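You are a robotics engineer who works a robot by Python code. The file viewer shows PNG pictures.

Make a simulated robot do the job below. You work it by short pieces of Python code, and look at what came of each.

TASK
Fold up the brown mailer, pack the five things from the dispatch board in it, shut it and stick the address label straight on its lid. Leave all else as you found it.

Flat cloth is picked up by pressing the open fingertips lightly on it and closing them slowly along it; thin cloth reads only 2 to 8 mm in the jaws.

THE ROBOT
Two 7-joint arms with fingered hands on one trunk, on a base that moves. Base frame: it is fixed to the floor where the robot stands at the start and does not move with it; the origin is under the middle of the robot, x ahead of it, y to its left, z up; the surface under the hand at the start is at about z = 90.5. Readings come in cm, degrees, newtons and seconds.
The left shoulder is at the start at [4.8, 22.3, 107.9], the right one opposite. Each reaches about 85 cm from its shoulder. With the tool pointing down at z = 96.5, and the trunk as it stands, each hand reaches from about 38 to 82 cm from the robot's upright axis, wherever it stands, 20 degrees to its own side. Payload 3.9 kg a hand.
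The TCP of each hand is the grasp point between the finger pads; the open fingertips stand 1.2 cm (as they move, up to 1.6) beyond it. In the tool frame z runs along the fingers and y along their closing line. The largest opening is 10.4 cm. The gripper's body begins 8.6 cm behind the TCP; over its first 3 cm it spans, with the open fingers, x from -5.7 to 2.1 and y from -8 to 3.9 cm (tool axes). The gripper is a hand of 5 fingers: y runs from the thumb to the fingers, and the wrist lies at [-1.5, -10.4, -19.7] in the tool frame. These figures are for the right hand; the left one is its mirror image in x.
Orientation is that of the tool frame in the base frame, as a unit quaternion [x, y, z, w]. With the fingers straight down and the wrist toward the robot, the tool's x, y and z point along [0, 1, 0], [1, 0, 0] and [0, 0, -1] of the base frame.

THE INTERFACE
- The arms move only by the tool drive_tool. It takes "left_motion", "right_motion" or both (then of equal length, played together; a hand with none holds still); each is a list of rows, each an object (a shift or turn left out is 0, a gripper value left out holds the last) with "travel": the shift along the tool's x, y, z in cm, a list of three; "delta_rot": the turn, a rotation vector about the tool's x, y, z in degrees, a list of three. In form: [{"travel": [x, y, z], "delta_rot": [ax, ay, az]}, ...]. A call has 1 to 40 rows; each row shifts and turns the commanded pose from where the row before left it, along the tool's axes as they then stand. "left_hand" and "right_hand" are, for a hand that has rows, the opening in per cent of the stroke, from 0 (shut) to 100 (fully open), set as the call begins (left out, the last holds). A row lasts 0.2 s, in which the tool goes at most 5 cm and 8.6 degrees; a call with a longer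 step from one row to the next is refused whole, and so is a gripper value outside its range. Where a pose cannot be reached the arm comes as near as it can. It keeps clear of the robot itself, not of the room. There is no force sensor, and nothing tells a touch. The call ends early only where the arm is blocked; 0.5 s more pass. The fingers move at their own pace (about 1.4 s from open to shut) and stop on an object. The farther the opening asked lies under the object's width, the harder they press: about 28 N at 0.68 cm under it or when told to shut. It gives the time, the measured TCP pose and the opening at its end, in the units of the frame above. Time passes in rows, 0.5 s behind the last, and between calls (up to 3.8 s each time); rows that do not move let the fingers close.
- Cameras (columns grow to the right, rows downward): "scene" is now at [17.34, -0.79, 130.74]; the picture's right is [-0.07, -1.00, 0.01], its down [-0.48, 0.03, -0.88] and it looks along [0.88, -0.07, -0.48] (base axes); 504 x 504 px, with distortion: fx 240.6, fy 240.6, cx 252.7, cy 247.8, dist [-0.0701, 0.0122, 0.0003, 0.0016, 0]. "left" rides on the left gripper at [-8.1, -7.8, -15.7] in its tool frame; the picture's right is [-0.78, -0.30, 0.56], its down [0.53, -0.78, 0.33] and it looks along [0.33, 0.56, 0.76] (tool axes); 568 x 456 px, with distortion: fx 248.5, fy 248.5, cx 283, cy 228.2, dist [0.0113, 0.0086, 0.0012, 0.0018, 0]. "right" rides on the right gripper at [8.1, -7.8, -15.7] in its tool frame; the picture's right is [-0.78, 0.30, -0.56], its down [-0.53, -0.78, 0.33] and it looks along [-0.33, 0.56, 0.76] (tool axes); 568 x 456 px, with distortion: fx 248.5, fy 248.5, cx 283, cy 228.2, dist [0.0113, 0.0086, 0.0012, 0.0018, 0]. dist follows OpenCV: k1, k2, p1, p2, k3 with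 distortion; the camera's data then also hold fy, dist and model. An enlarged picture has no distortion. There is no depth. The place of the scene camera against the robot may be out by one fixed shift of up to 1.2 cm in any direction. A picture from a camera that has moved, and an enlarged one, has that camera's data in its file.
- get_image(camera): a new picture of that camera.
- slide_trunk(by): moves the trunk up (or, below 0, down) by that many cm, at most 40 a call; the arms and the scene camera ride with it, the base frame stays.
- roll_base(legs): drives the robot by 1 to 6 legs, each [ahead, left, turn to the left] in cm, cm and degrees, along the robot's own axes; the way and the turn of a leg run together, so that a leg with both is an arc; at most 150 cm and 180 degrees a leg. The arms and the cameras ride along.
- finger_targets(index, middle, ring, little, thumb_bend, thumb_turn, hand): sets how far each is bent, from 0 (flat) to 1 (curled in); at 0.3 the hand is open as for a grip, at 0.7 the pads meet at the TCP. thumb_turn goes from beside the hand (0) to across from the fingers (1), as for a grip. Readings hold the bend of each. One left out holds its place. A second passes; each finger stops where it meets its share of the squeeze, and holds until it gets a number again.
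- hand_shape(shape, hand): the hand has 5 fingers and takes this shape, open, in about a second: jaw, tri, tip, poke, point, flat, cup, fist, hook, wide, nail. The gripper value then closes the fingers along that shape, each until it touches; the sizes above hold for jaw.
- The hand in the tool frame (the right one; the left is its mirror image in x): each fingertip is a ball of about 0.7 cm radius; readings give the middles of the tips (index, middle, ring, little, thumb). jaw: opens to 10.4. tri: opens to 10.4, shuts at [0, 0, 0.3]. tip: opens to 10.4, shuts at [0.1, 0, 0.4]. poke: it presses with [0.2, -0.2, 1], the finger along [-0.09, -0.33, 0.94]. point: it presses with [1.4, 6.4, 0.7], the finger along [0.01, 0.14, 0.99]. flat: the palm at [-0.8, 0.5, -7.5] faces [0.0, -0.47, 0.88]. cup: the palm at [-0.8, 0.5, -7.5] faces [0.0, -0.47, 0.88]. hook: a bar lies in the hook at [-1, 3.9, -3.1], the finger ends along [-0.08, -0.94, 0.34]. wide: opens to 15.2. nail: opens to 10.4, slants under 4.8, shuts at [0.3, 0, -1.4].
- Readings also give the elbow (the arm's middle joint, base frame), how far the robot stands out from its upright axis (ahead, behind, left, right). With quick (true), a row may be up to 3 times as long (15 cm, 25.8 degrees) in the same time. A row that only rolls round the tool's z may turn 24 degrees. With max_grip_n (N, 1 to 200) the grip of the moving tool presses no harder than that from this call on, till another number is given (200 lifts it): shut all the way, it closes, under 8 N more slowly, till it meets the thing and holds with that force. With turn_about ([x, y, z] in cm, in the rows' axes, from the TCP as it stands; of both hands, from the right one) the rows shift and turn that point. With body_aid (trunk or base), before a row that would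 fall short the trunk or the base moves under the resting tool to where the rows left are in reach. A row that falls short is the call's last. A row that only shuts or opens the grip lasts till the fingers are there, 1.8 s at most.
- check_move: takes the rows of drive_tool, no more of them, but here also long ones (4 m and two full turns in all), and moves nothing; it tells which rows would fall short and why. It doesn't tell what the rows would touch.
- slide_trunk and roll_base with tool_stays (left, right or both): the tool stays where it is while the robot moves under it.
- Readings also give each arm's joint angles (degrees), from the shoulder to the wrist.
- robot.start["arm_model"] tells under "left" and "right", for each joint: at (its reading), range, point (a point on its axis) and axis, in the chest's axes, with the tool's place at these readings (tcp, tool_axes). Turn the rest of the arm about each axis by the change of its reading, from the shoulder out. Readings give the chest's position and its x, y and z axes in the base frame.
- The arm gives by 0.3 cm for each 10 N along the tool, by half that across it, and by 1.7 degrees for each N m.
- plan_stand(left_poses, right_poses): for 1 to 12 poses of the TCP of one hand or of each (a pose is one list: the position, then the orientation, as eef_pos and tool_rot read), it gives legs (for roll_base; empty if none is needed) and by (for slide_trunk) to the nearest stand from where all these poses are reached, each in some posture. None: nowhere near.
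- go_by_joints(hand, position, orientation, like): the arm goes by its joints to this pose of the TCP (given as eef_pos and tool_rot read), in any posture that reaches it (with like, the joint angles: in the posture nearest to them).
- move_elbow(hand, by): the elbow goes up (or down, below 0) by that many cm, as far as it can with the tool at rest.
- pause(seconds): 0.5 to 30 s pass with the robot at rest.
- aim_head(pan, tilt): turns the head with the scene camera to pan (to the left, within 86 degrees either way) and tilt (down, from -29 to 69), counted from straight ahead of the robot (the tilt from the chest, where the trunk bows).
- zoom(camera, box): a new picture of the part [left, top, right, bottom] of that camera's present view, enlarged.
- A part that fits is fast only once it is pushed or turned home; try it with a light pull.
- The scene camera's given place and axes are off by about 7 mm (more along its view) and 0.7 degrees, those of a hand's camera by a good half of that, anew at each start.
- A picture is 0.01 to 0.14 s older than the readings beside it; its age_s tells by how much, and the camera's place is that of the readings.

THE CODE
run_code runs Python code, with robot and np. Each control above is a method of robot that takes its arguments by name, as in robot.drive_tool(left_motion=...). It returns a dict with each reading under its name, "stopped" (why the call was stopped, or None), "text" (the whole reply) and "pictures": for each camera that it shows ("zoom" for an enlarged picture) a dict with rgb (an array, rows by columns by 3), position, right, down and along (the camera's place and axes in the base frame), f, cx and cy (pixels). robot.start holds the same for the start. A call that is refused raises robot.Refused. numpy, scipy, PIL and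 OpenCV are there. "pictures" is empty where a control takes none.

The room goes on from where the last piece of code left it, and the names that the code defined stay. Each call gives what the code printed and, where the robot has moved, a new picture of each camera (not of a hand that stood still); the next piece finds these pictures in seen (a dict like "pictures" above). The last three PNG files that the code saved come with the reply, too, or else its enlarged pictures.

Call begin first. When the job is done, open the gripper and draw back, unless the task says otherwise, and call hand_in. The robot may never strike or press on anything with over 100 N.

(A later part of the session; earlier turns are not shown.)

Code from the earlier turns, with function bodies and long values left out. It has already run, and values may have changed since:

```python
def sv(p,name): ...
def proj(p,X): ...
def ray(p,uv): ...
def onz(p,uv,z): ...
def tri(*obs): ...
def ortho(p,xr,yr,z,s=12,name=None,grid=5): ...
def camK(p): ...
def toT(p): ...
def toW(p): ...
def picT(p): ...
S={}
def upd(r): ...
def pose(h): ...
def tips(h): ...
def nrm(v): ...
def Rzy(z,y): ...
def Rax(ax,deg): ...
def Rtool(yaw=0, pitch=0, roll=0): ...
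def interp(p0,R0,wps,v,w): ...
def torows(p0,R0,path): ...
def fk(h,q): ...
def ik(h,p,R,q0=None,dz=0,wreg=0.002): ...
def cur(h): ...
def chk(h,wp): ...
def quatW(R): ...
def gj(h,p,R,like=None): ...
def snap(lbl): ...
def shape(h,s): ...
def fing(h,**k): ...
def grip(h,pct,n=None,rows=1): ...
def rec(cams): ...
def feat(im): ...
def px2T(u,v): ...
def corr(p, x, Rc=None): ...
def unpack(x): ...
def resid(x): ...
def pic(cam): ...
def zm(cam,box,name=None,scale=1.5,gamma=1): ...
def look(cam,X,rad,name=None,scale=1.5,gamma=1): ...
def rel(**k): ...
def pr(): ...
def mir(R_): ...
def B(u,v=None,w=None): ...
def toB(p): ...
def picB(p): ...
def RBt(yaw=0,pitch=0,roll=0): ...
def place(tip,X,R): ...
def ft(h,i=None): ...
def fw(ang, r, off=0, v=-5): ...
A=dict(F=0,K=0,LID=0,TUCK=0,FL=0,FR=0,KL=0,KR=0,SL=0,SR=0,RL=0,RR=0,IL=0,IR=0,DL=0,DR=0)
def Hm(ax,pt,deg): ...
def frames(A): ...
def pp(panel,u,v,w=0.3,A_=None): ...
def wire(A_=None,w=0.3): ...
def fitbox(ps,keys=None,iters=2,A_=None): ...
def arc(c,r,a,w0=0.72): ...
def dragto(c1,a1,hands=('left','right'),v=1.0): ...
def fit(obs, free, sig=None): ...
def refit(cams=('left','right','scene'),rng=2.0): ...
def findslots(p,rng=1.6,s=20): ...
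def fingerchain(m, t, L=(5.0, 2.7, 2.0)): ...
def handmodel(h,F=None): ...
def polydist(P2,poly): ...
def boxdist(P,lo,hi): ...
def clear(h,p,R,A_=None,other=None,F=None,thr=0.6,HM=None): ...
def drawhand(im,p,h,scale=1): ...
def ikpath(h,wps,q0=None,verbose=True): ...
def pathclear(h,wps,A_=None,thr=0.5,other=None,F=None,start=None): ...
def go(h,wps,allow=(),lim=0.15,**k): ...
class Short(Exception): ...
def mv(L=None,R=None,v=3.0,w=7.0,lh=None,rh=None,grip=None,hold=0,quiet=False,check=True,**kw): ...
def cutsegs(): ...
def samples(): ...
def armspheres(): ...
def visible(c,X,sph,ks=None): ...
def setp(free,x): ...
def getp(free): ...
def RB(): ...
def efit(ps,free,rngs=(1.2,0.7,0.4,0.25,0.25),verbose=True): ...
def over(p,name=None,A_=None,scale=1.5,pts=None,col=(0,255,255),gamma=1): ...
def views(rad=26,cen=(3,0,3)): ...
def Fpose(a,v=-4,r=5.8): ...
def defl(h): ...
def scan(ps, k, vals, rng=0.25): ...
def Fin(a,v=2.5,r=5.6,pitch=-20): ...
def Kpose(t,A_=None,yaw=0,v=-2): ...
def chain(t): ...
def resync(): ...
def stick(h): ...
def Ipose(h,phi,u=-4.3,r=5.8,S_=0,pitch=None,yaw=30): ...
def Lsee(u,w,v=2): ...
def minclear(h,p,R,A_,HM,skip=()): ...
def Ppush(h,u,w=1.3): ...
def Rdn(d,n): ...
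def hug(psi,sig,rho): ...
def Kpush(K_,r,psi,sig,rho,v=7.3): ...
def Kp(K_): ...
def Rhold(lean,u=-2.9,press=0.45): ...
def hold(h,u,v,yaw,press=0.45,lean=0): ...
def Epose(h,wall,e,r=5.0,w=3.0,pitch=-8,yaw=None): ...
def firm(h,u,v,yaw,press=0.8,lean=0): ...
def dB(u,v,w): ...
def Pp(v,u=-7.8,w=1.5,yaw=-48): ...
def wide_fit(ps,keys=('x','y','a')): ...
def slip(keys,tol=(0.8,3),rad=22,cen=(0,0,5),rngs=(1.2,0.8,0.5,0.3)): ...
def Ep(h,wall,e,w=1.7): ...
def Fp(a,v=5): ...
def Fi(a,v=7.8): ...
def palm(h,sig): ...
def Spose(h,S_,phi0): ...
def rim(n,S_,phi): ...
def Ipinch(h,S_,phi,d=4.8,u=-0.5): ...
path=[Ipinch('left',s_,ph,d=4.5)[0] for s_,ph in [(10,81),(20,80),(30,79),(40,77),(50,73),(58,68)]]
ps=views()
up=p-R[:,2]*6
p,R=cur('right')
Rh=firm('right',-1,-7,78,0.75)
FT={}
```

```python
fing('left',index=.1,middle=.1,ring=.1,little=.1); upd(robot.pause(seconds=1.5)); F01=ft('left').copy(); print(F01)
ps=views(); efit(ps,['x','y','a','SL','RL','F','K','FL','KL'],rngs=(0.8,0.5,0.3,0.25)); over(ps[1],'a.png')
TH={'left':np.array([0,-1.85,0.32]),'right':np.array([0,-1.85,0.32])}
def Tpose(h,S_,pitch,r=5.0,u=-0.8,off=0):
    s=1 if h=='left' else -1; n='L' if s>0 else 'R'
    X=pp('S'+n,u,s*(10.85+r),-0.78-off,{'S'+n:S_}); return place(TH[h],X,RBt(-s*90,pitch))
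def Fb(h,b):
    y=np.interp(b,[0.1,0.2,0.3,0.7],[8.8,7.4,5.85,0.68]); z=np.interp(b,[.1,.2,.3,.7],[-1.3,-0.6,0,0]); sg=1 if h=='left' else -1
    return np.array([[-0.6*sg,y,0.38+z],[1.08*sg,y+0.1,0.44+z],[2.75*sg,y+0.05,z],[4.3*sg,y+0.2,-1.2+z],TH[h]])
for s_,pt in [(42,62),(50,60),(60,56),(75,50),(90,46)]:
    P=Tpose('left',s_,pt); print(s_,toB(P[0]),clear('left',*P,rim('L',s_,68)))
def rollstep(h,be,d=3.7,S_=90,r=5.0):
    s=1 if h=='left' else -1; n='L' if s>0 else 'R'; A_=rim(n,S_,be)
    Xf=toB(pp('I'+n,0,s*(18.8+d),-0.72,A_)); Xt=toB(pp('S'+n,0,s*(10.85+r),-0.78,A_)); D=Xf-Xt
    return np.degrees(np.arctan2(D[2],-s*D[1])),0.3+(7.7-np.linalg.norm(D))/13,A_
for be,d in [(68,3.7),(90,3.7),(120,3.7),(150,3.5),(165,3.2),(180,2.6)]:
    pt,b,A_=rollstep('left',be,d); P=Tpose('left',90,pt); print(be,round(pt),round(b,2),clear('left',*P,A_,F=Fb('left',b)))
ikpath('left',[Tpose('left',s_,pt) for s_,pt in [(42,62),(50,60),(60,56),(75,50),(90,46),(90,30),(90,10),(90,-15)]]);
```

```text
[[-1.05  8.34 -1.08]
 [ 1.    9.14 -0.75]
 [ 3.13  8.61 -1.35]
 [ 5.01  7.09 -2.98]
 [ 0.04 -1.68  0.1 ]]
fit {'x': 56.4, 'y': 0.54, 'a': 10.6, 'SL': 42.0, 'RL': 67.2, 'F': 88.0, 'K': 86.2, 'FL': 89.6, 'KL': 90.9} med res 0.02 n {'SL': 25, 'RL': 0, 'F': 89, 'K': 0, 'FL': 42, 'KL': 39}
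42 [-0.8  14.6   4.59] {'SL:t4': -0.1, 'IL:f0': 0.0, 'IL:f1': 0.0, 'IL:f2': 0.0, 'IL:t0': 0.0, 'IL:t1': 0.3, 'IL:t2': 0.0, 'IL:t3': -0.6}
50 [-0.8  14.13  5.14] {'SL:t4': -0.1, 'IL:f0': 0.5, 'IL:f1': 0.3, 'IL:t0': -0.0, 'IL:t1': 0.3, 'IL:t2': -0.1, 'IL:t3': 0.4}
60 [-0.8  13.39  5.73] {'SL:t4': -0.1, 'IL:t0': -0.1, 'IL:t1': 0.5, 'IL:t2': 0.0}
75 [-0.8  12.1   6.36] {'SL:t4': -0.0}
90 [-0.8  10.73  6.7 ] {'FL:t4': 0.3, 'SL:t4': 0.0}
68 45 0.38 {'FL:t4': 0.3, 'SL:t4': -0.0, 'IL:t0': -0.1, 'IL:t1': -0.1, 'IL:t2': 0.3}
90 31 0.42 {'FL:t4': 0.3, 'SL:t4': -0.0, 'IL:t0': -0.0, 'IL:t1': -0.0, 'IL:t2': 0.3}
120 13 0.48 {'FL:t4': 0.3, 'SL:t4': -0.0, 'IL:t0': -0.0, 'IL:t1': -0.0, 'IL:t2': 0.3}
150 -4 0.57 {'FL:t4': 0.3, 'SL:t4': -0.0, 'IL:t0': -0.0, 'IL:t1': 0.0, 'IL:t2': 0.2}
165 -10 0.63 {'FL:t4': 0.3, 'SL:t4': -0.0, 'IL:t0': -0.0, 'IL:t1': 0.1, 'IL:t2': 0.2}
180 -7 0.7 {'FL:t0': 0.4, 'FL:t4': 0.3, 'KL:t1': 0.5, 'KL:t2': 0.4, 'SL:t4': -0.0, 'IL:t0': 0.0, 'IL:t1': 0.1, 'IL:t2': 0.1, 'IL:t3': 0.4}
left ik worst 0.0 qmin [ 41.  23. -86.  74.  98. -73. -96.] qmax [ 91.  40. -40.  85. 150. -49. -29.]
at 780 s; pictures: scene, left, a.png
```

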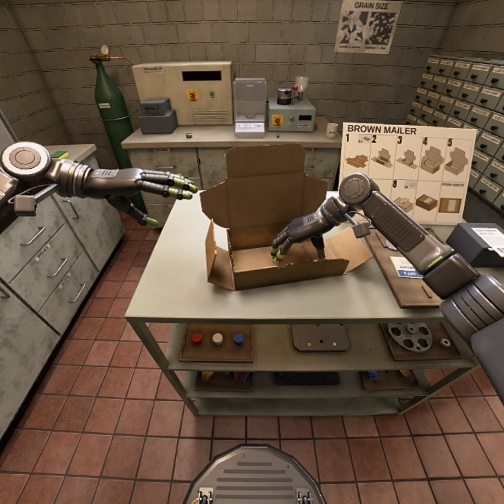

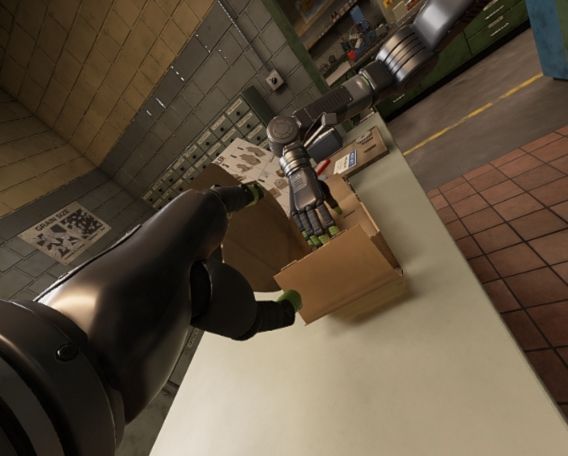

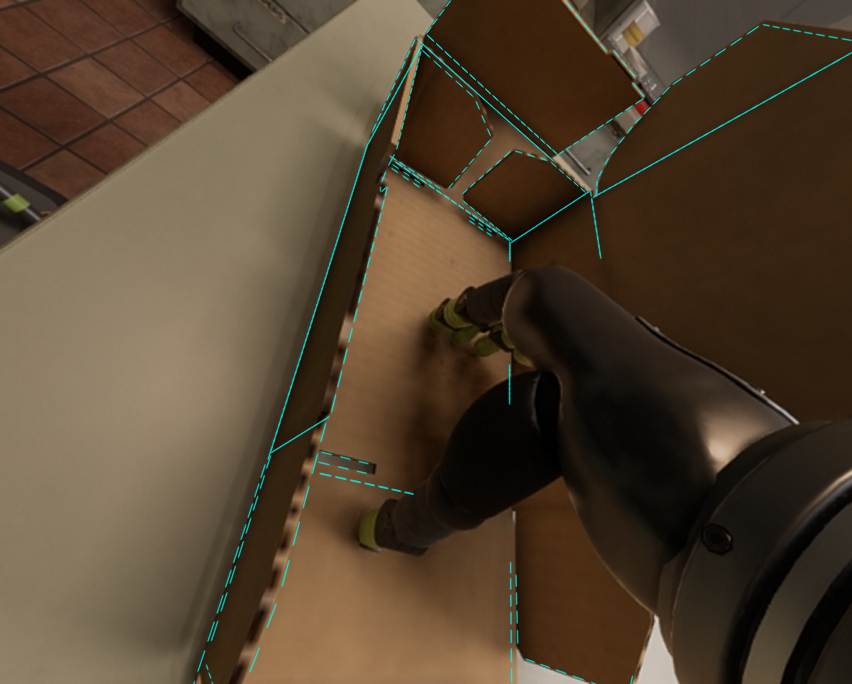

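```python
fing('left',index=0,middle=0,ring=0,little=0); upd(robot.pause(seconds=1.0)); print(ft('left'))
P0=Tpose('left',42,61,r=5.2,off=0.6); pre=(P0[0]+dB(0,5,-0.5),P0[1])
go('left',[(pre[0]+dB(0,3,6),pre[1]),pre],v=3)
print(pathclear('left',[P0]))
mv(L=[P0],v=1.2,quiet=True)
mv(L=[Tpose('left',s_,pt,r=r) for s_,pt,r in [(44,61,5.2),(52,59,5.2),(60,56,5.1),(68,53,5),(76,50,5),(84,48,5)]],v=0.5,w=3)
A.update(rim('L',82,68)); ps=views(); efit(ps,['x','y','a','SL','RL'],rngs=(1,0.7,0.4,0.25))
over(look('scene',B(0,8,6),14),'a.png'); over(look('right',B(0,9,5),10),'b.png'); print(ft('left',4),defl('left'))
```

```text
[[-1.19  9.59 -2.5 ]
 [ 1.23 10.57 -2.03]
 [ 3.29  9.85 -2.41]
 [ 5.34  7.55 -3.62]
 [-0.34 -2.59  0.54]]
  near: {'table:t4': 0.4, 'table:th': 0.4}
left at [51.84 20.08  3.77] err [-0.07 -0.09 -0.07] rerr 0.3 w 11.5 q [ 36  38 -29  73 144 -69 -92]
{'table:t4': 0.3, 'table:th': 0.5, 'IL:t0': 0.5, 'IL:t3': 0.1}
left at [53.53 11.52  6.63] err [-0.    0.02 -0.05] rerr 0.3 w 13.62 q [ 47  36 -40  83 127 -54 -73]
fit {'x': 56.3, 'y': 0.54, 'a': 10.5, 'SL': 90.9, 'RL': 53.1} med res 0.04 n {'SL': 38, 'RL': 0}
[-0.3  -5.21  0.35] (array([ 0.3,  0. , -0.1]), array([-0.  ,  0.02, -0.05]))
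at 793 s; pictures: scene, left, a.png, b.png
```

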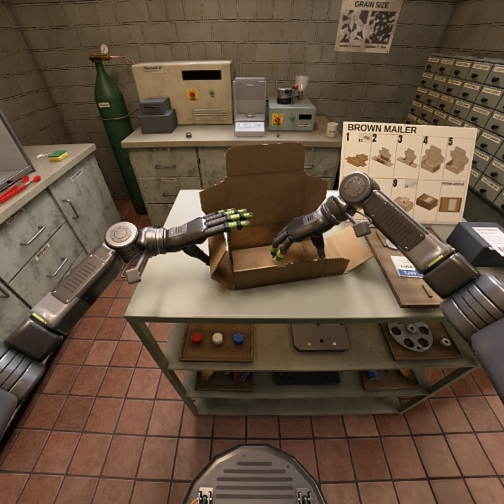

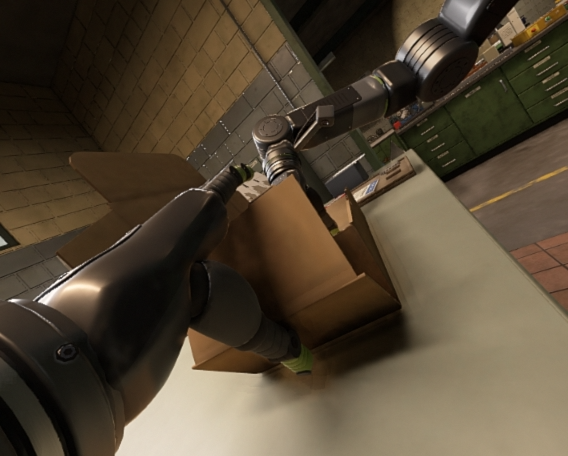

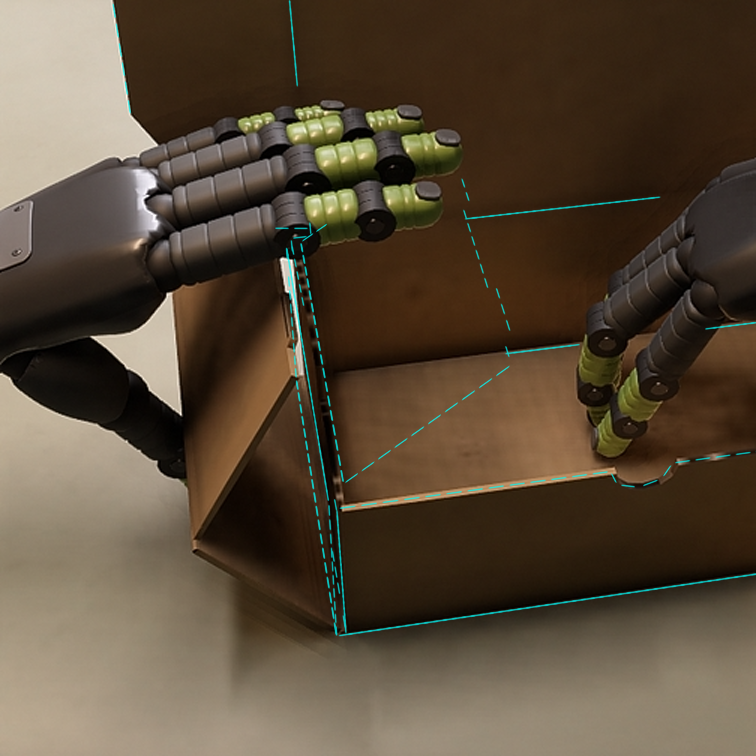

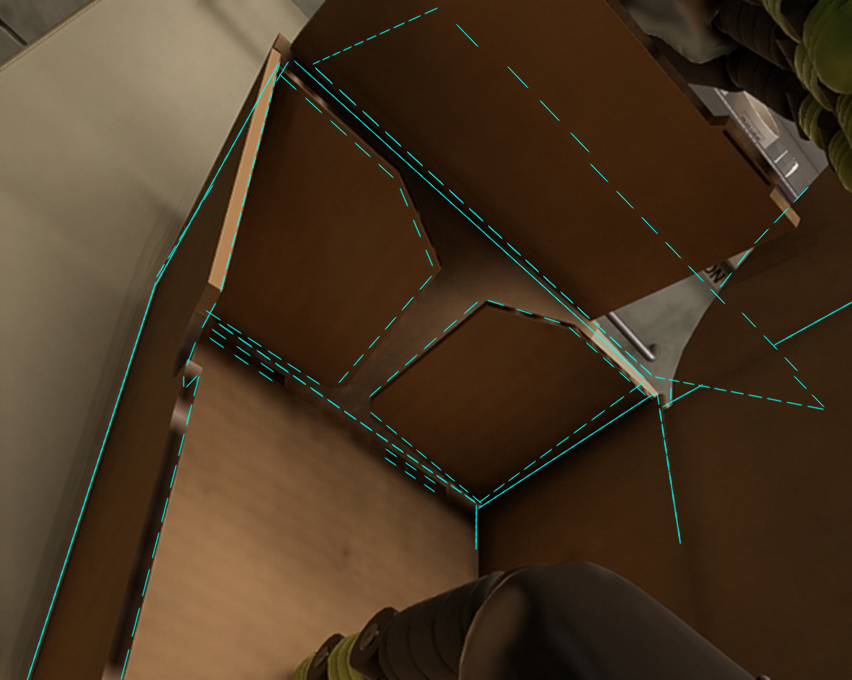

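```python
print(S['text'] if 'text' in S else S.keys())
r=fing('left',thumb_bend=0.62); print(r['text']); print(ft('left',4)); upd(robot.pause(seconds=1.0)); print(ft('left',4))
ps=views(); A.update(rim('L',70,66)); over(ps[2],'a.png')
```

```text
dict_keys(['stopped', 'clock', 'left_eef_pos', 'left_tool_rot', 'left_width', 'left_shape', 'left_bend', 'left_fingertips', 'left_joint angles', 'left_elbow', 'right_eef_pos', 'right_tool_rot', 'right_width', 'right_shape', 'right_bend', 'right_fingertips', 'right_joint angles', 'right_elbow', 'trunk travel left (down, up)', 'robot x, y, heading', 'stands out', 'chest position', 'chest axes', 'head pan, tilt', 'right hand out of reach, approached as far as the arm can', "right joints allow a turn about the tool's z of", "left joints allow a turn about the tool's z of"])
clock: 795.8
left_eef_pos: [70.08, 42.58, 97.08]
left_tool_rot: [0.914, -0.039, -0.017, 0.404]
left_width: 11.97
left_shape: fingers
left_bend: [0.0, 0.0, 0.0, 0.0, 0.32, 1.0]
left_fingertips: [[-1.19, 9.59, -2.5], [1.07, 10.67, -1.94], [3.29, 9.85, -2.41], [5.34, 7.55, -3.62], [-0.82, -3.49, 0.6]]
left_joint angles: [47.1, 36.0, -40.4, 82.8, 127.3, -54.5, -72.8]
left_elbow: [50.54, 83.03, 98.37]
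right_eef_pos: [68.67, 24.35, 91.72]
right_tool_rot: [0.145, 0.989, 0.015, 0.006]
right_width: 9.41
right_shape: jaw
right_bend: [0.3, 0.3, 0.3, 0.3, 0.38, 0.97]
right_fingertips: [[0.61, 5.77, 0.21], [-1.13, 5.89, 0.39], [-2.77, 5.86, 0.03], [-4.3, 5.69, -1.95], [0.1, -5.8, 0.09]]
right_joint angles: [69.1, 26.3, -53.9, 65.8, 92.7, -81.6, -58.4]
right_elbow: [37.62, 8.0, 105.63]
trunk travel left (down, up): [-28.2, 10.9]
robot x, y, heading: [17.62, 50.38, -15.8]
stands out: [62.4, 37.7, 48.5, 43.3]
chest position: [16.16, 50.74, 116.78]
chest axes: [[0.9621, -0.269, -0.0456], [0.2693, 0.9631, -0.0007], [0.0441, -0.0116, 0.999]]
head pan, tilt: [0.0, 40.1]
[-0.82 -3.49  0.6 ]
[-0.82 -3.49  0.6 ]
at 797 s; pictures: scene, left, a.png
```

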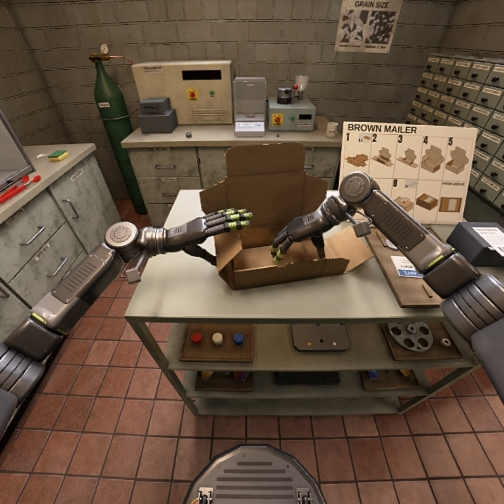

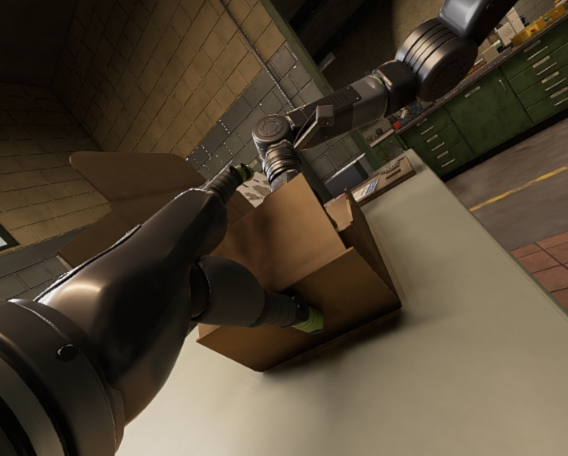

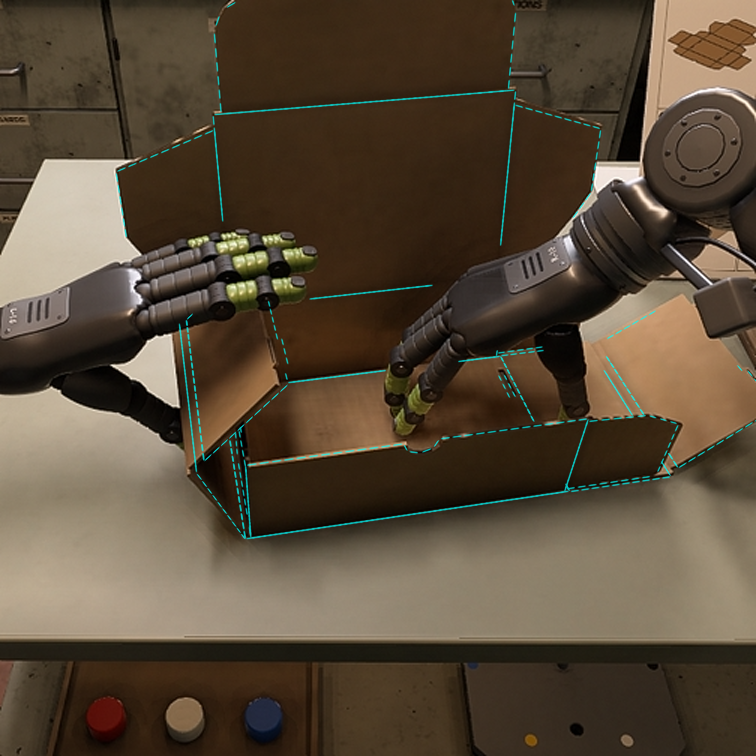

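```python
def thS(h):
    s=1 if h=='left' else -1; X=toB(tips(h))[4]; dv,dw=s*X[1]-10.85,X[2]-0.15; R_=np.hypot(dv,dw)
    return np.degrees(np.arctan2(dw,dv)+np.arcsin(0.93/R_)),np.sqrt(R_**2-0.93**2),X
def Tm(h,S_,pitch,r=5.0,u=-0.8):
    s=1 if h=='left' else -1; n='L' if s>0 else 'R'
    t=ft(h,4).copy(); t[0]=0
    X=pp('S'+n,u,s*(10.85+r),-0.78,{'S'+n:S_}); return place(t,X,RBt(-s*90,pitch))
print(thS('left'))
for s_,pt in [(76,52),(84,54),(89,54)]:
    P=Tm('left',s_,pt,r=5.0); print(clear('left',*P,rim('L',s_,66)))
    mv(L=[P],v=0.5,w=3,quiet=True); print(thS('left'),ft('left',4))
A.update(rim('L',thS('left')[0],66)); ps=views(); efit(ps,['x','y','a','RL'],rngs=(0.8,0.5,0.25))
over(ps[2],'a.png'); over(look('right',B(0,9,5),10),'b.png')
```

```text
(np.float64(69.89867745976093), np.float64(3.9433005009899214), array([-1.61, 13.08,  3.53]))
{'SL:t4': 0.0}
(np.float64(77.07685799105461), np.float64(4.933190972481755), array([-1.74, 12.86,  4.75])) [-0.81 -3.38  0.61]
{'SL:t4': 0.0}
(np.float64(84.48721978261847), np.float64(4.8939368323361405), array([-1.66, 12.25,  4.93])) [-0.84 -3.34  0.66]
{'FL:t4': 0.4, 'SL:t4': 0.0}
(np.float64(89.08074559905685), np.float64(4.87750637534351), array([-1.61, 11.86,  5.01])) [-0.84 -3.34  0.66]
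fit {'x': 56.3, 'y': 0.64, 'a': 10.4, 'RL': 64.0} med res 0.05 n {'RL': 0}
at 802 s; pictures: scene, left, a.png, b.png
```

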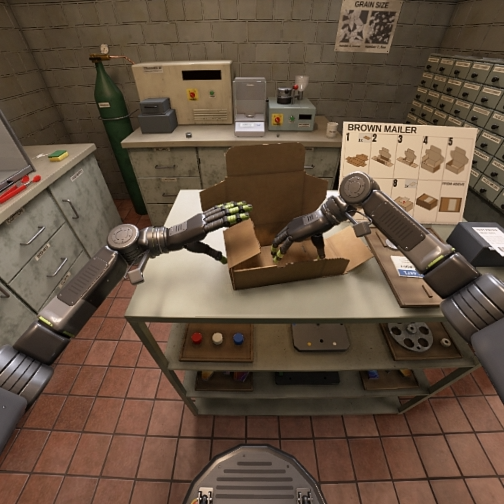

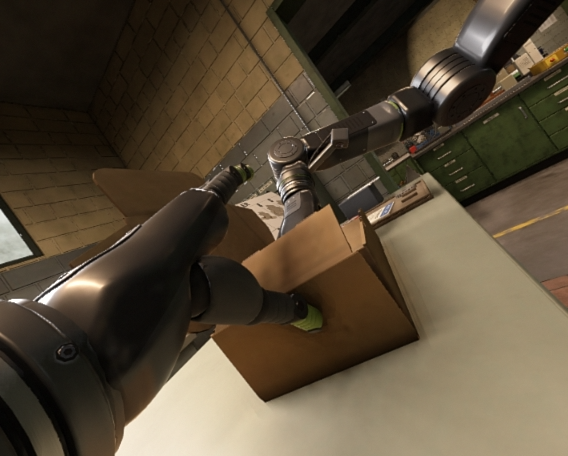

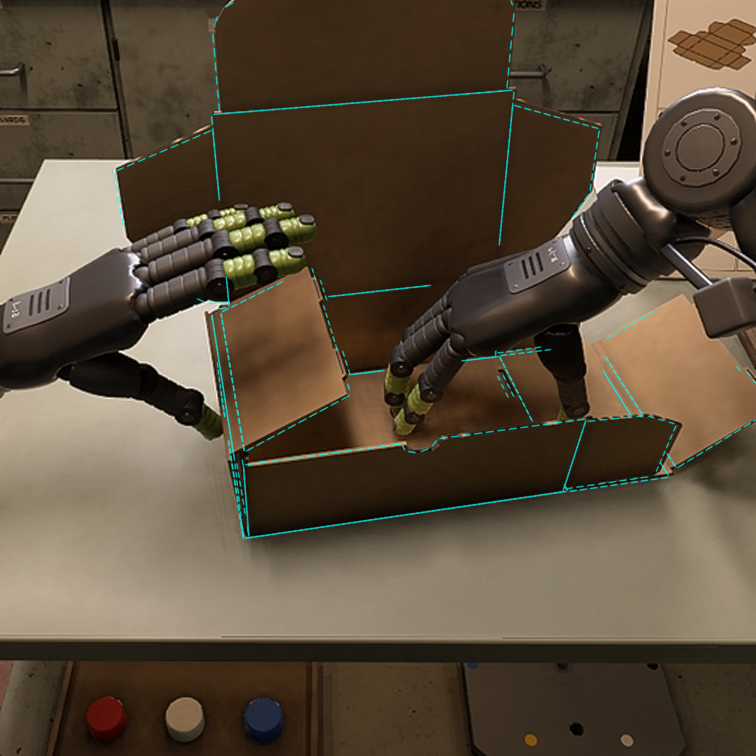

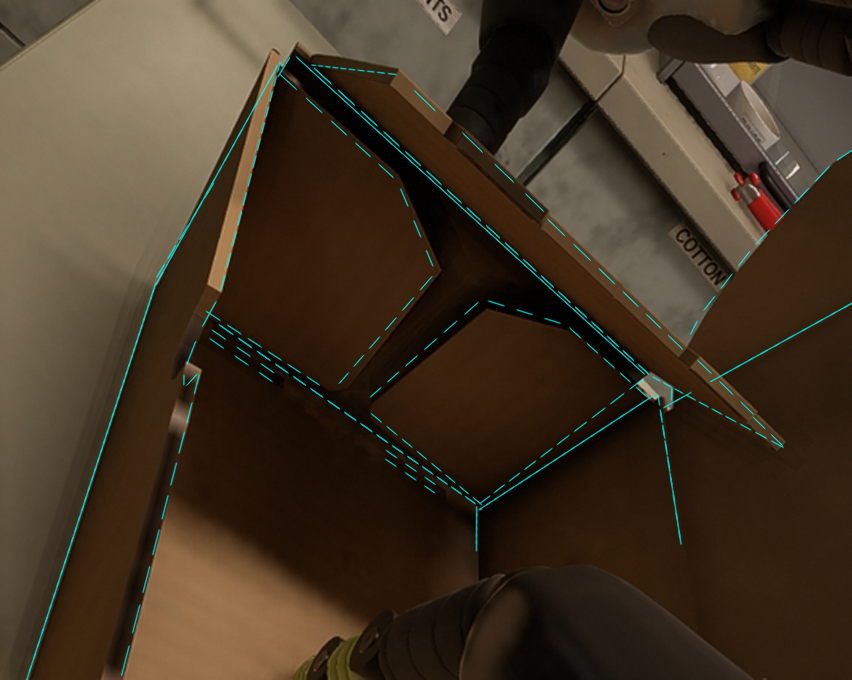

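```python
def beta(h):
    s=1 if h=='left' else -1; X=toB(tips(h))[:2].mean(0); dv,dw=10.15-s*X[1],X[2]-7.4; R_=np.hypot(dv,dw)
    return round(90-np.degrees(np.arctan2(dw,dv)-np.arcsin(min(1,0.87/R_))),1),round(np.sqrt(max(0,R_**2-0.87**2)),2),X
def rstep(h,pt,b,tb=None,S_=91,r=5.0):
    mv(**{'L' if h=='left' else 'R':[Tm(h,S_,pt,r=r)]},v=0.5,w=3,quiet=True)
    k=dict(index=b,middle=b,ring=b,little=b)
    fing(h,**k)
    if tb: fing(h,thumb_bend=tb)
    print(pt,b,'S',np.round(thS(h)[:2],1),'beta',beta(h),'fy',ft(h)[:,1].round(1),'bend',S[h+'_bend'],defl(h)[1])
rstep('left',48,0.25); rstep('left',46,0.42); rstep('left',38,0.5)
A.update(rim('L',thS('left')[0],beta('left')[0])); ps=views(); over(ps[2],'a.png'); over(look('right',B(0,9,5),10),'b.png')
```

```text
48 0.25 S [89.3  5.2] beta (np.float64(44.5), np.float64(7.7), array([-0.57,  5.38, 13.5 ])) fy [ 7.1  7.2  6.7  6.1 -3.2] bend [0.21, 0.22, 0.25, 0.25, 0.33, 0.95] [-0.03  0.16  0.  ]
46 0.42 S [91.4  5.2] beta (np.float64(56.2), np.float64(4.84), array([-0.44,  6.61, 10.82])) fy [ 4.5  4.3  4.4  4.6 -3. ] bend [0.41, 0.42, 0.42, 0.42, 0.35, 1.0] [0.03 0.12 0.04]
38 0.5 S [91.3  5.1] beta (np.float64(74.2), np.float64(3.68), array([-0.47,  6.85,  9.24])) fy [ 3.3  3.3  3.3  3.6 -3. ] bend [0.5, 0.5, 0.5, 0.5, 0.35, 1.0] [0.09 0.05 0.04]
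at 812 s; pictures: scene, left, a.png, b.png
```

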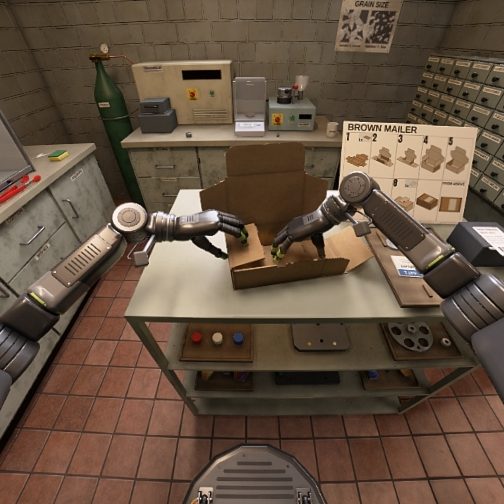

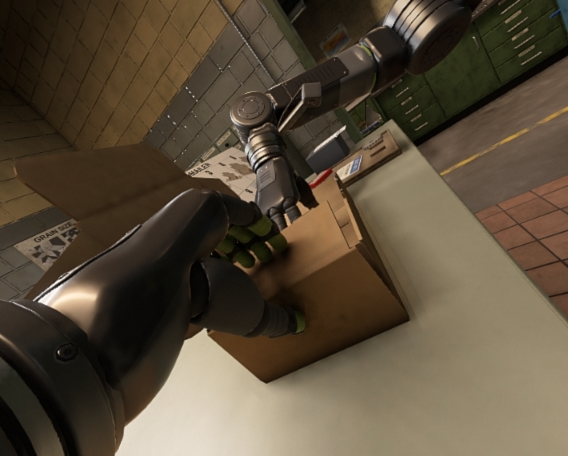

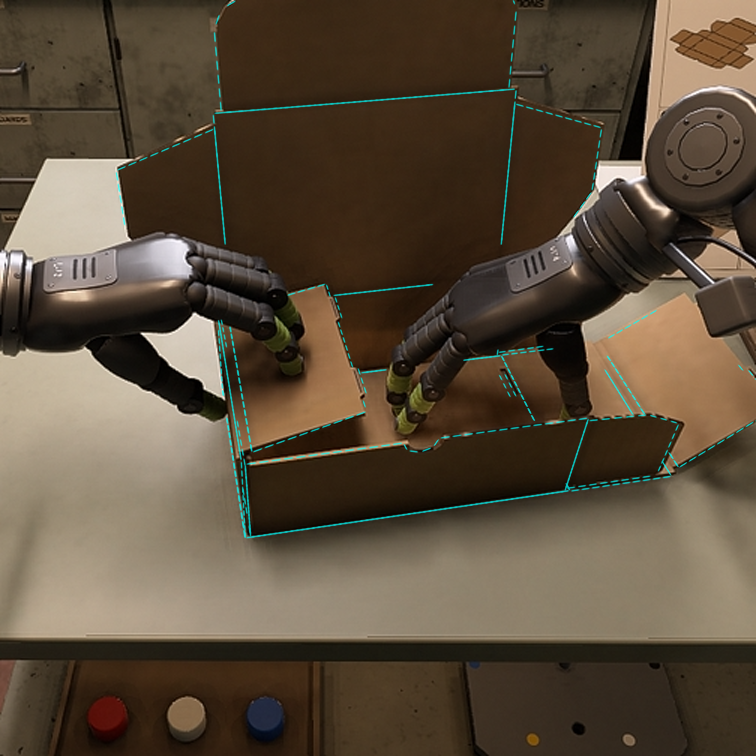

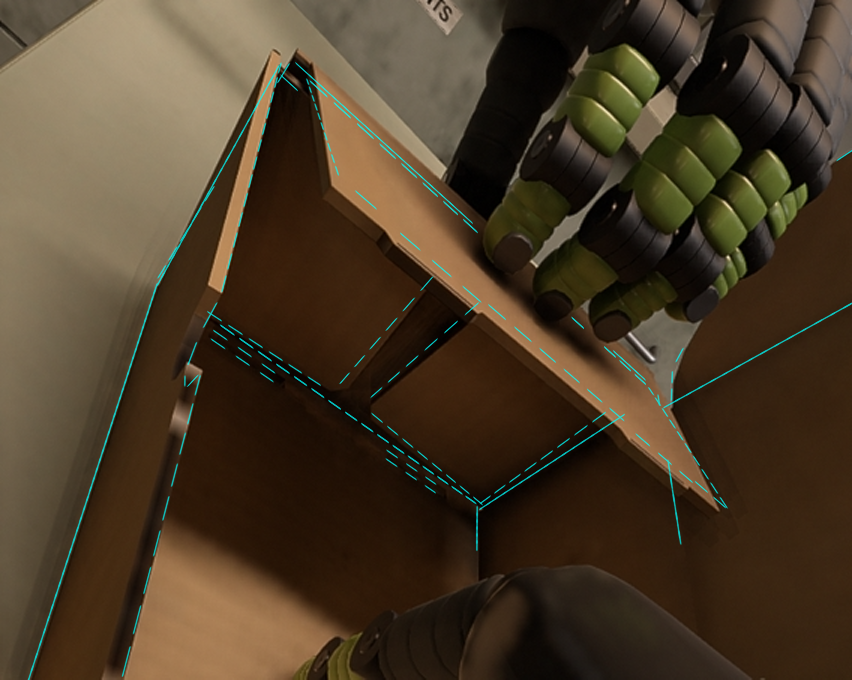

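```python
for pt,b in [(28,0.5),(18,0.52),(9,0.55)]:
    print(clear('left',*Tm('left',91,pt),rim('L',90,beta('left')[0]+15),thr=0.3))
    rstep('left',pt,b)
A.update(rim('L',thS('left')[0],beta('left')[0])); ps=views(); over(ps[2],'a.png'); over(look('right',B(0,9,5),10),'b.png')
```

```text
{'FL:t4': 0.3, 'SL:t4': -0.1, 'IL:t0': -0.1, 'IL:t1': -0.1}
28 0.5 S [93.1  5.3] beta (np.float64(89.1), np.float64(3.92), array([-0.63,  6.24,  8.33])) fy [ 3.3  3.3  3.3  3.6 -2.7] bend [0.5, 0.5, 0.5, 0.5, 0.64, 1.0] [-0.1  -0.01  0.08]
{'SL:t4': -0.1, 'IL:t0': -0.2, 'IL:t1': -0.3, 'IL:t2': 0.1}
18 0.52 S [90.8  5.1] beta (np.float64(107.3), np.float64(3.79), array([-0.69,  6.28,  7.1 ])) fy [ 3.1  3.4  3.2  3.2 -2.5] bend [0.52, 0.48, 0.51, 0.52, 0.64, 1.0] [-0.13  0.16  0.1 ]
{'SL:t4': -0.1, 'IL:t0': 0.1}
9 0.55 S [90.4  5.1] beta (np.float64(119.3), np.float64(3.95), array([-0.67,  6.28,  6.22])) fy [ 2.7  3.4  2.7  2.9 -2.5] bend [0.55, 0.49, 0.54, 0.55, 0.64, 1.0] [0.01 0.05 0.11]
at 822 s; pictures: scene, left, a.png, b.png
```

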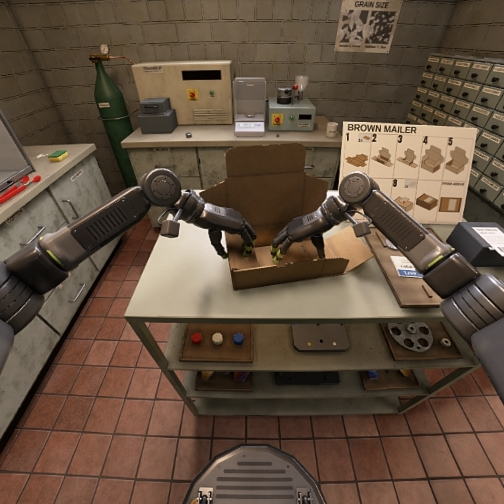

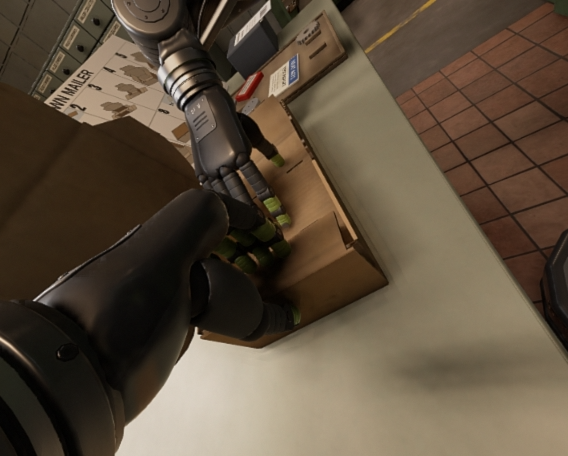

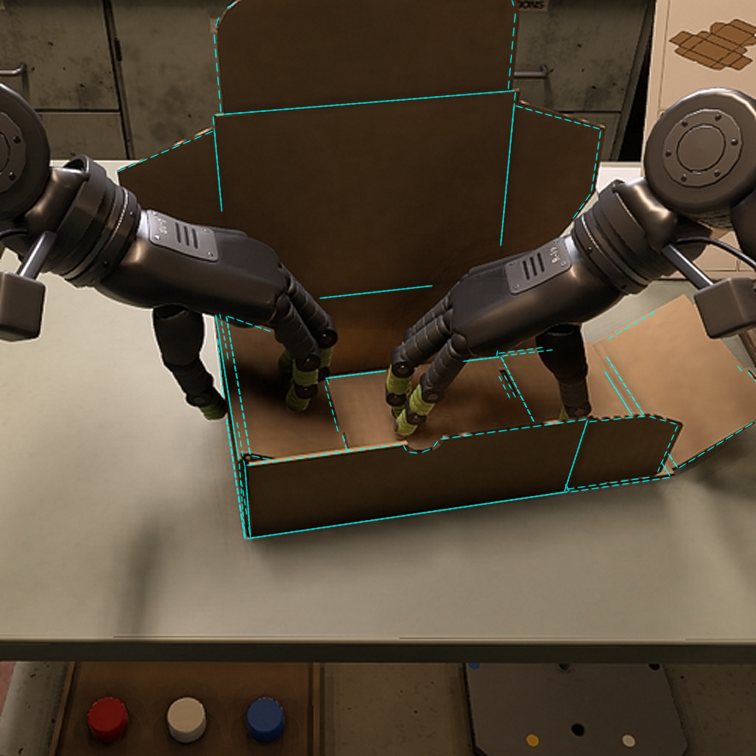

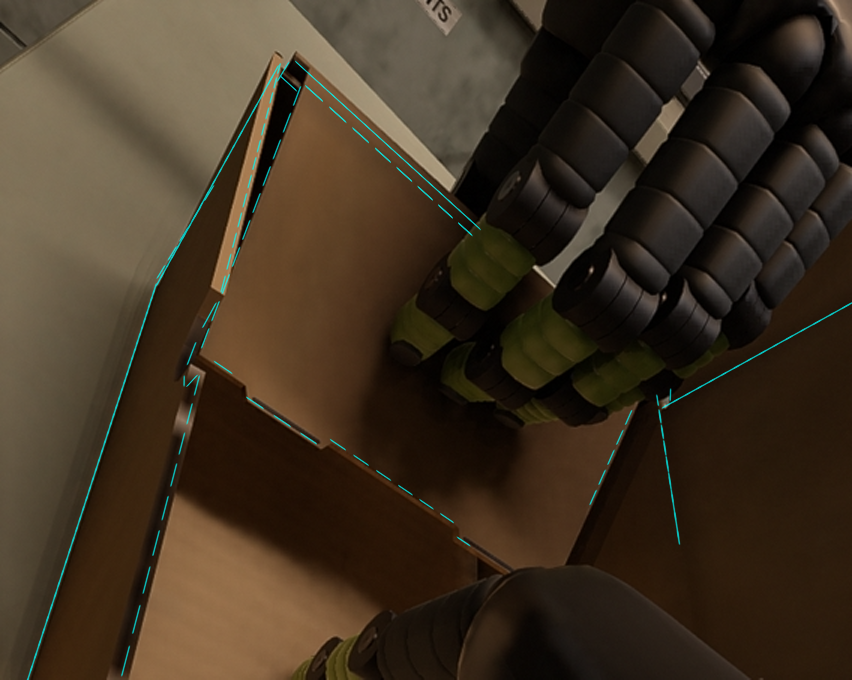

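```python
for pt,b,tb in [(1,0.6,None),(-5,0.66,0.68),(-10,0.72,None)]:
    print(clear('left',*Tm('left',91,pt),rim('L',90,beta('left')[0]+15),thr=0.0))
    rstep('left',pt,b,tb,r=4.8)
A.update(rim('L',thS('left')[0],beta('left')[0])); ps=views(); over(ps[2],'a.png'); over(look('right',B(0,9,3),9),'b.png')
```

```text
{'SL:t4': -0.1}
1 0.6 S [94.2  4.8] beta (np.float64(142.2), np.float64(3.7), array([-0.49,  7.19,  5.01])) fy [ 1.8  1.9  2.1  2.3 -2.4] bend [0.61, 0.59, 0.6, 0.6, 0.66, 1.0] [-0.08 -0.18 -0.02]
{'SL:t4': -0.1}
-5 0.66 S [98.7  4.8] beta (np.float64(157.2), np.float64(3.23), array([-0.92,  8.09,  4.76])) fy [ 1.4  1.3  1.1  1.5 -1.6] bend [0.64, 0.66, 0.68, 0.66, 0.67, 1.0] [-0.25  0.1  -0.  ]
{'SL:t4': -0.1, 'IL:t2': -0.0}
-10 0.72 S [95.   4.9] beta (np.float64(166.2), np.float64(3.18), array([-0.72,  8.55,  4.52])) fy [ 1.4  1.4  1.   0.5 -1.5] bend [0.64, 0.63, 0.68, 0.72, 0.69, 1.0] [-0.1  -0.24  0.26]
at 832 s; pictures: scene, left, a.png, b.png
```

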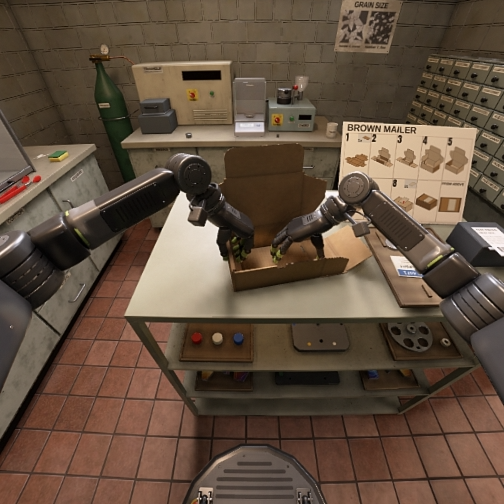

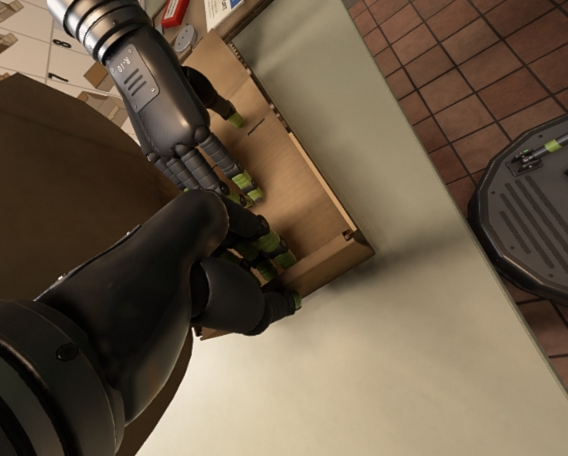

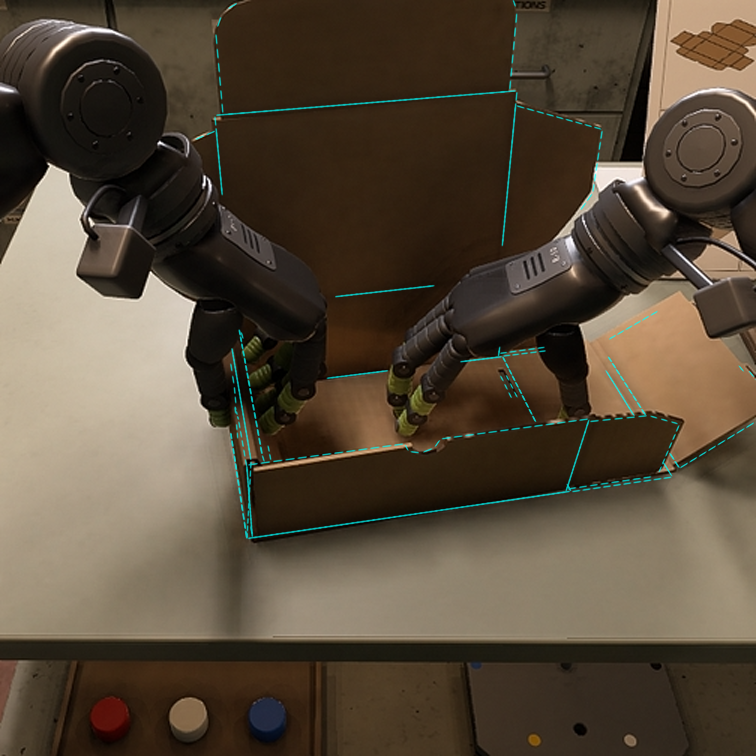

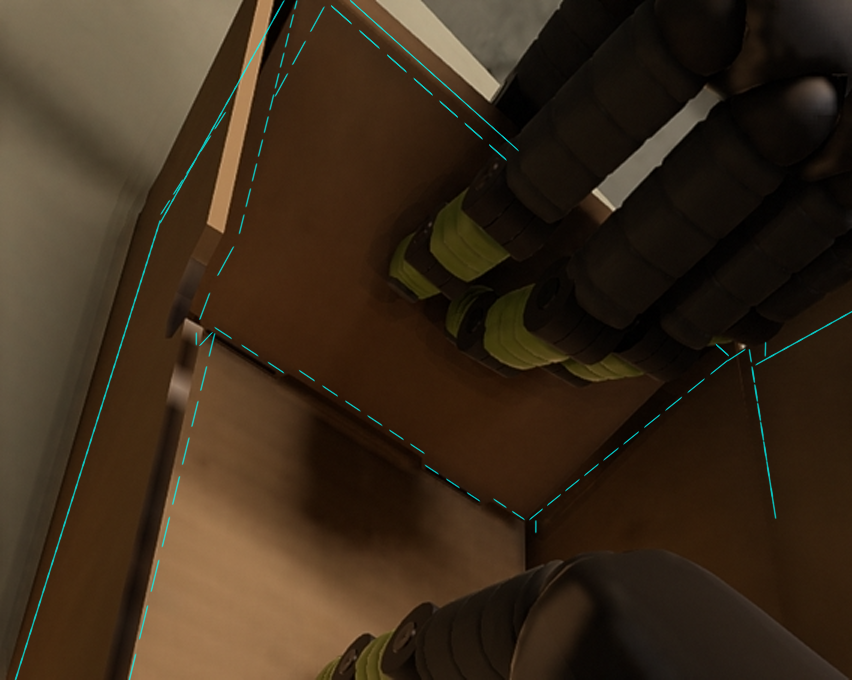

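```python
efit(ps,['x','y','a','F','K'],rngs=(0.8,0.5,0.3,0.25)); print(thS('left'),beta('left'),toB(pose('left')[0]))
grip('left',0,15,rows=2); upd(robot.pause(seconds=0.5)); print(S['left_width'],ft('left').round(1),thS('left'),beta('left'),defl('left'))
A.update(rim('L',90,180)); ps=views(); over(ps[2],'a.png'); q=look('right',B(0,9,1),7); over(q,'b.png',gamma=0.6)
```

```text
fit {'x': 56.07, 'y': 0.59, 'a': 11.7, 'F': 88.5, 'K': 86.9} med res 0.02 n {'F': 85, 'K': 0}
(np.float64(94.8090616439246), np.float64(4.910559798810019), array([-0.31, 11.37,  5.12])) (np.float64(166.5), np.float64(3.17), array([-0.28,  8.56,  4.52])) [-0.47  9.84  5.28]
0.56 [[-0.7  1.2  0.4]
 [ 1.1  1.4  0.6]
 [ 2.8  1.1  0.1]
 [ 4.1  0.7 -1.2]
 [ 0.  -1.5  0.4]] (np.float64(93.59522097174907), np.float64(4.95320019284295), array([-0.31, 11.47,  5.15])) (np.float64(169.1), np.float64(2.97), array([-0.21,  8.73,  4.65])) (array([-0.4, -0.3, -0.3]), array([-0.04, -0.13,  0.32]))
at 836 s; pictures: scene, left, a.png, b.png
```

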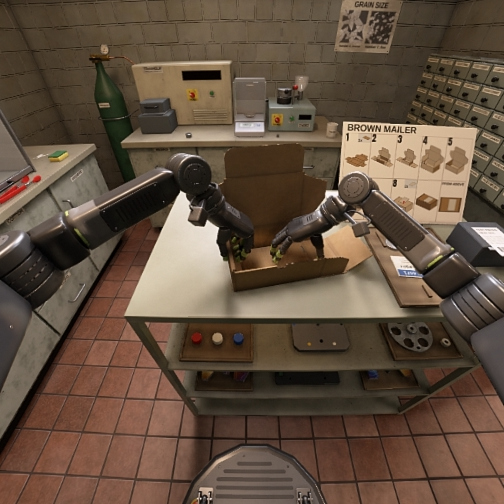

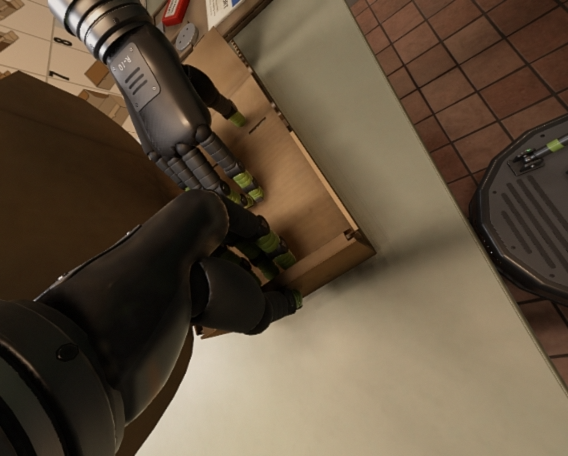

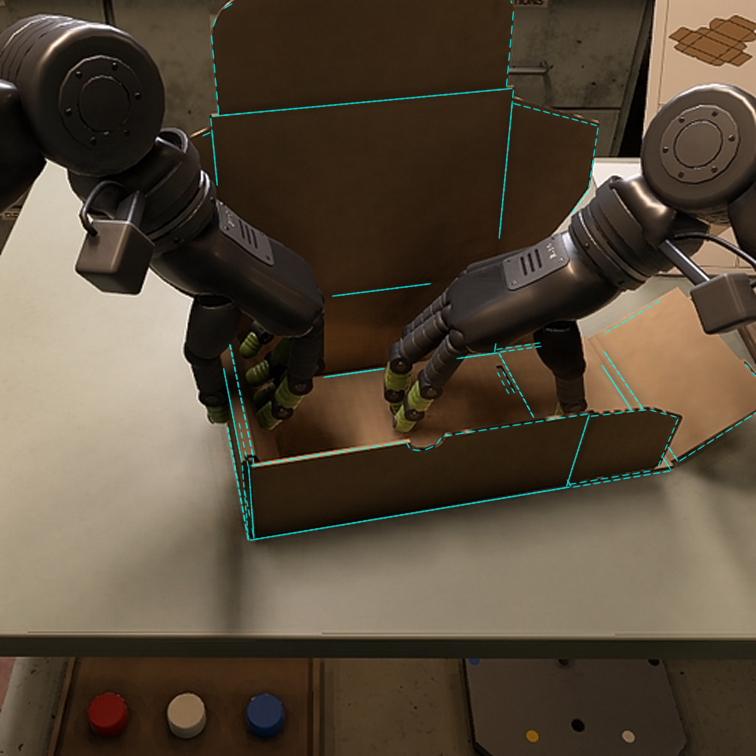

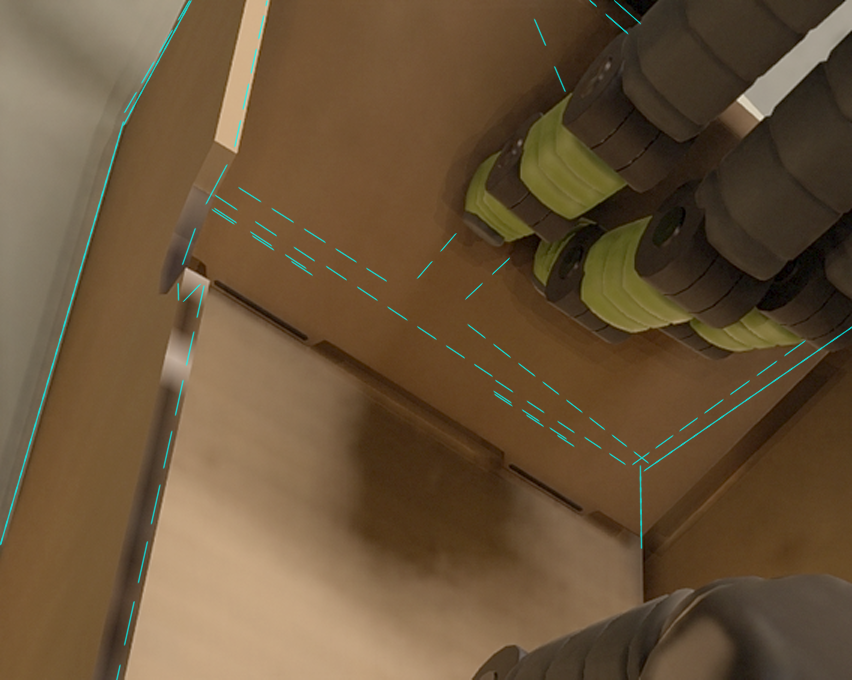

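```python
p,R=cur('left'); print(toB(p))
mv(L=[(p+dB(0,0.55,0.35),R)],v=0.3); print(thS('left'),beta('left'))
grip('left',0,30,rows=3); upd(robot.pause(seconds=0.5)); print(S['left_width'],ft('left').round(1),thS('left'),beta('left'),defl('left'))
ps=views(); q=look('right',B(0,9,1),7); over(q,'b.png',gamma=0.6)
```

```text
[-0.33 10.06  5.02]
left at [53.44 10.63  5.45] err [-0.14 -0.27  0.01] rerr 0.7 w 0.55 q [ 83  26 -74  79  93 -76 -29]
(np.float64(89.35839749978986), np.float64(5.0078992095426615), array([-0.45, 11.84,  5.15])) (np.float64(174.7), np.float64(2.88), array([-0.34,  9.02,  4.61]))
0.46 [[-0.6  1.1  0.4]
 [ 1.   1.2  0.4]
 [ 2.8  1.  -0. ]
 [ 4.1  0.7 -1.2]
 [-0.  -1.2  0.4]] (np.float64(91.59401452240093), np.float64(5.048450026061897), array([-0.45, 11.64,  5.22])) (np.float64(179.3), np.float64(2.63), array([-0.27,  9.25,  4.78])) (array([-0.5, -0.1, -0.3]), array([-0.08, -0.29,  0.02]))
at 840 s; pictures: scene, left, b.png
```

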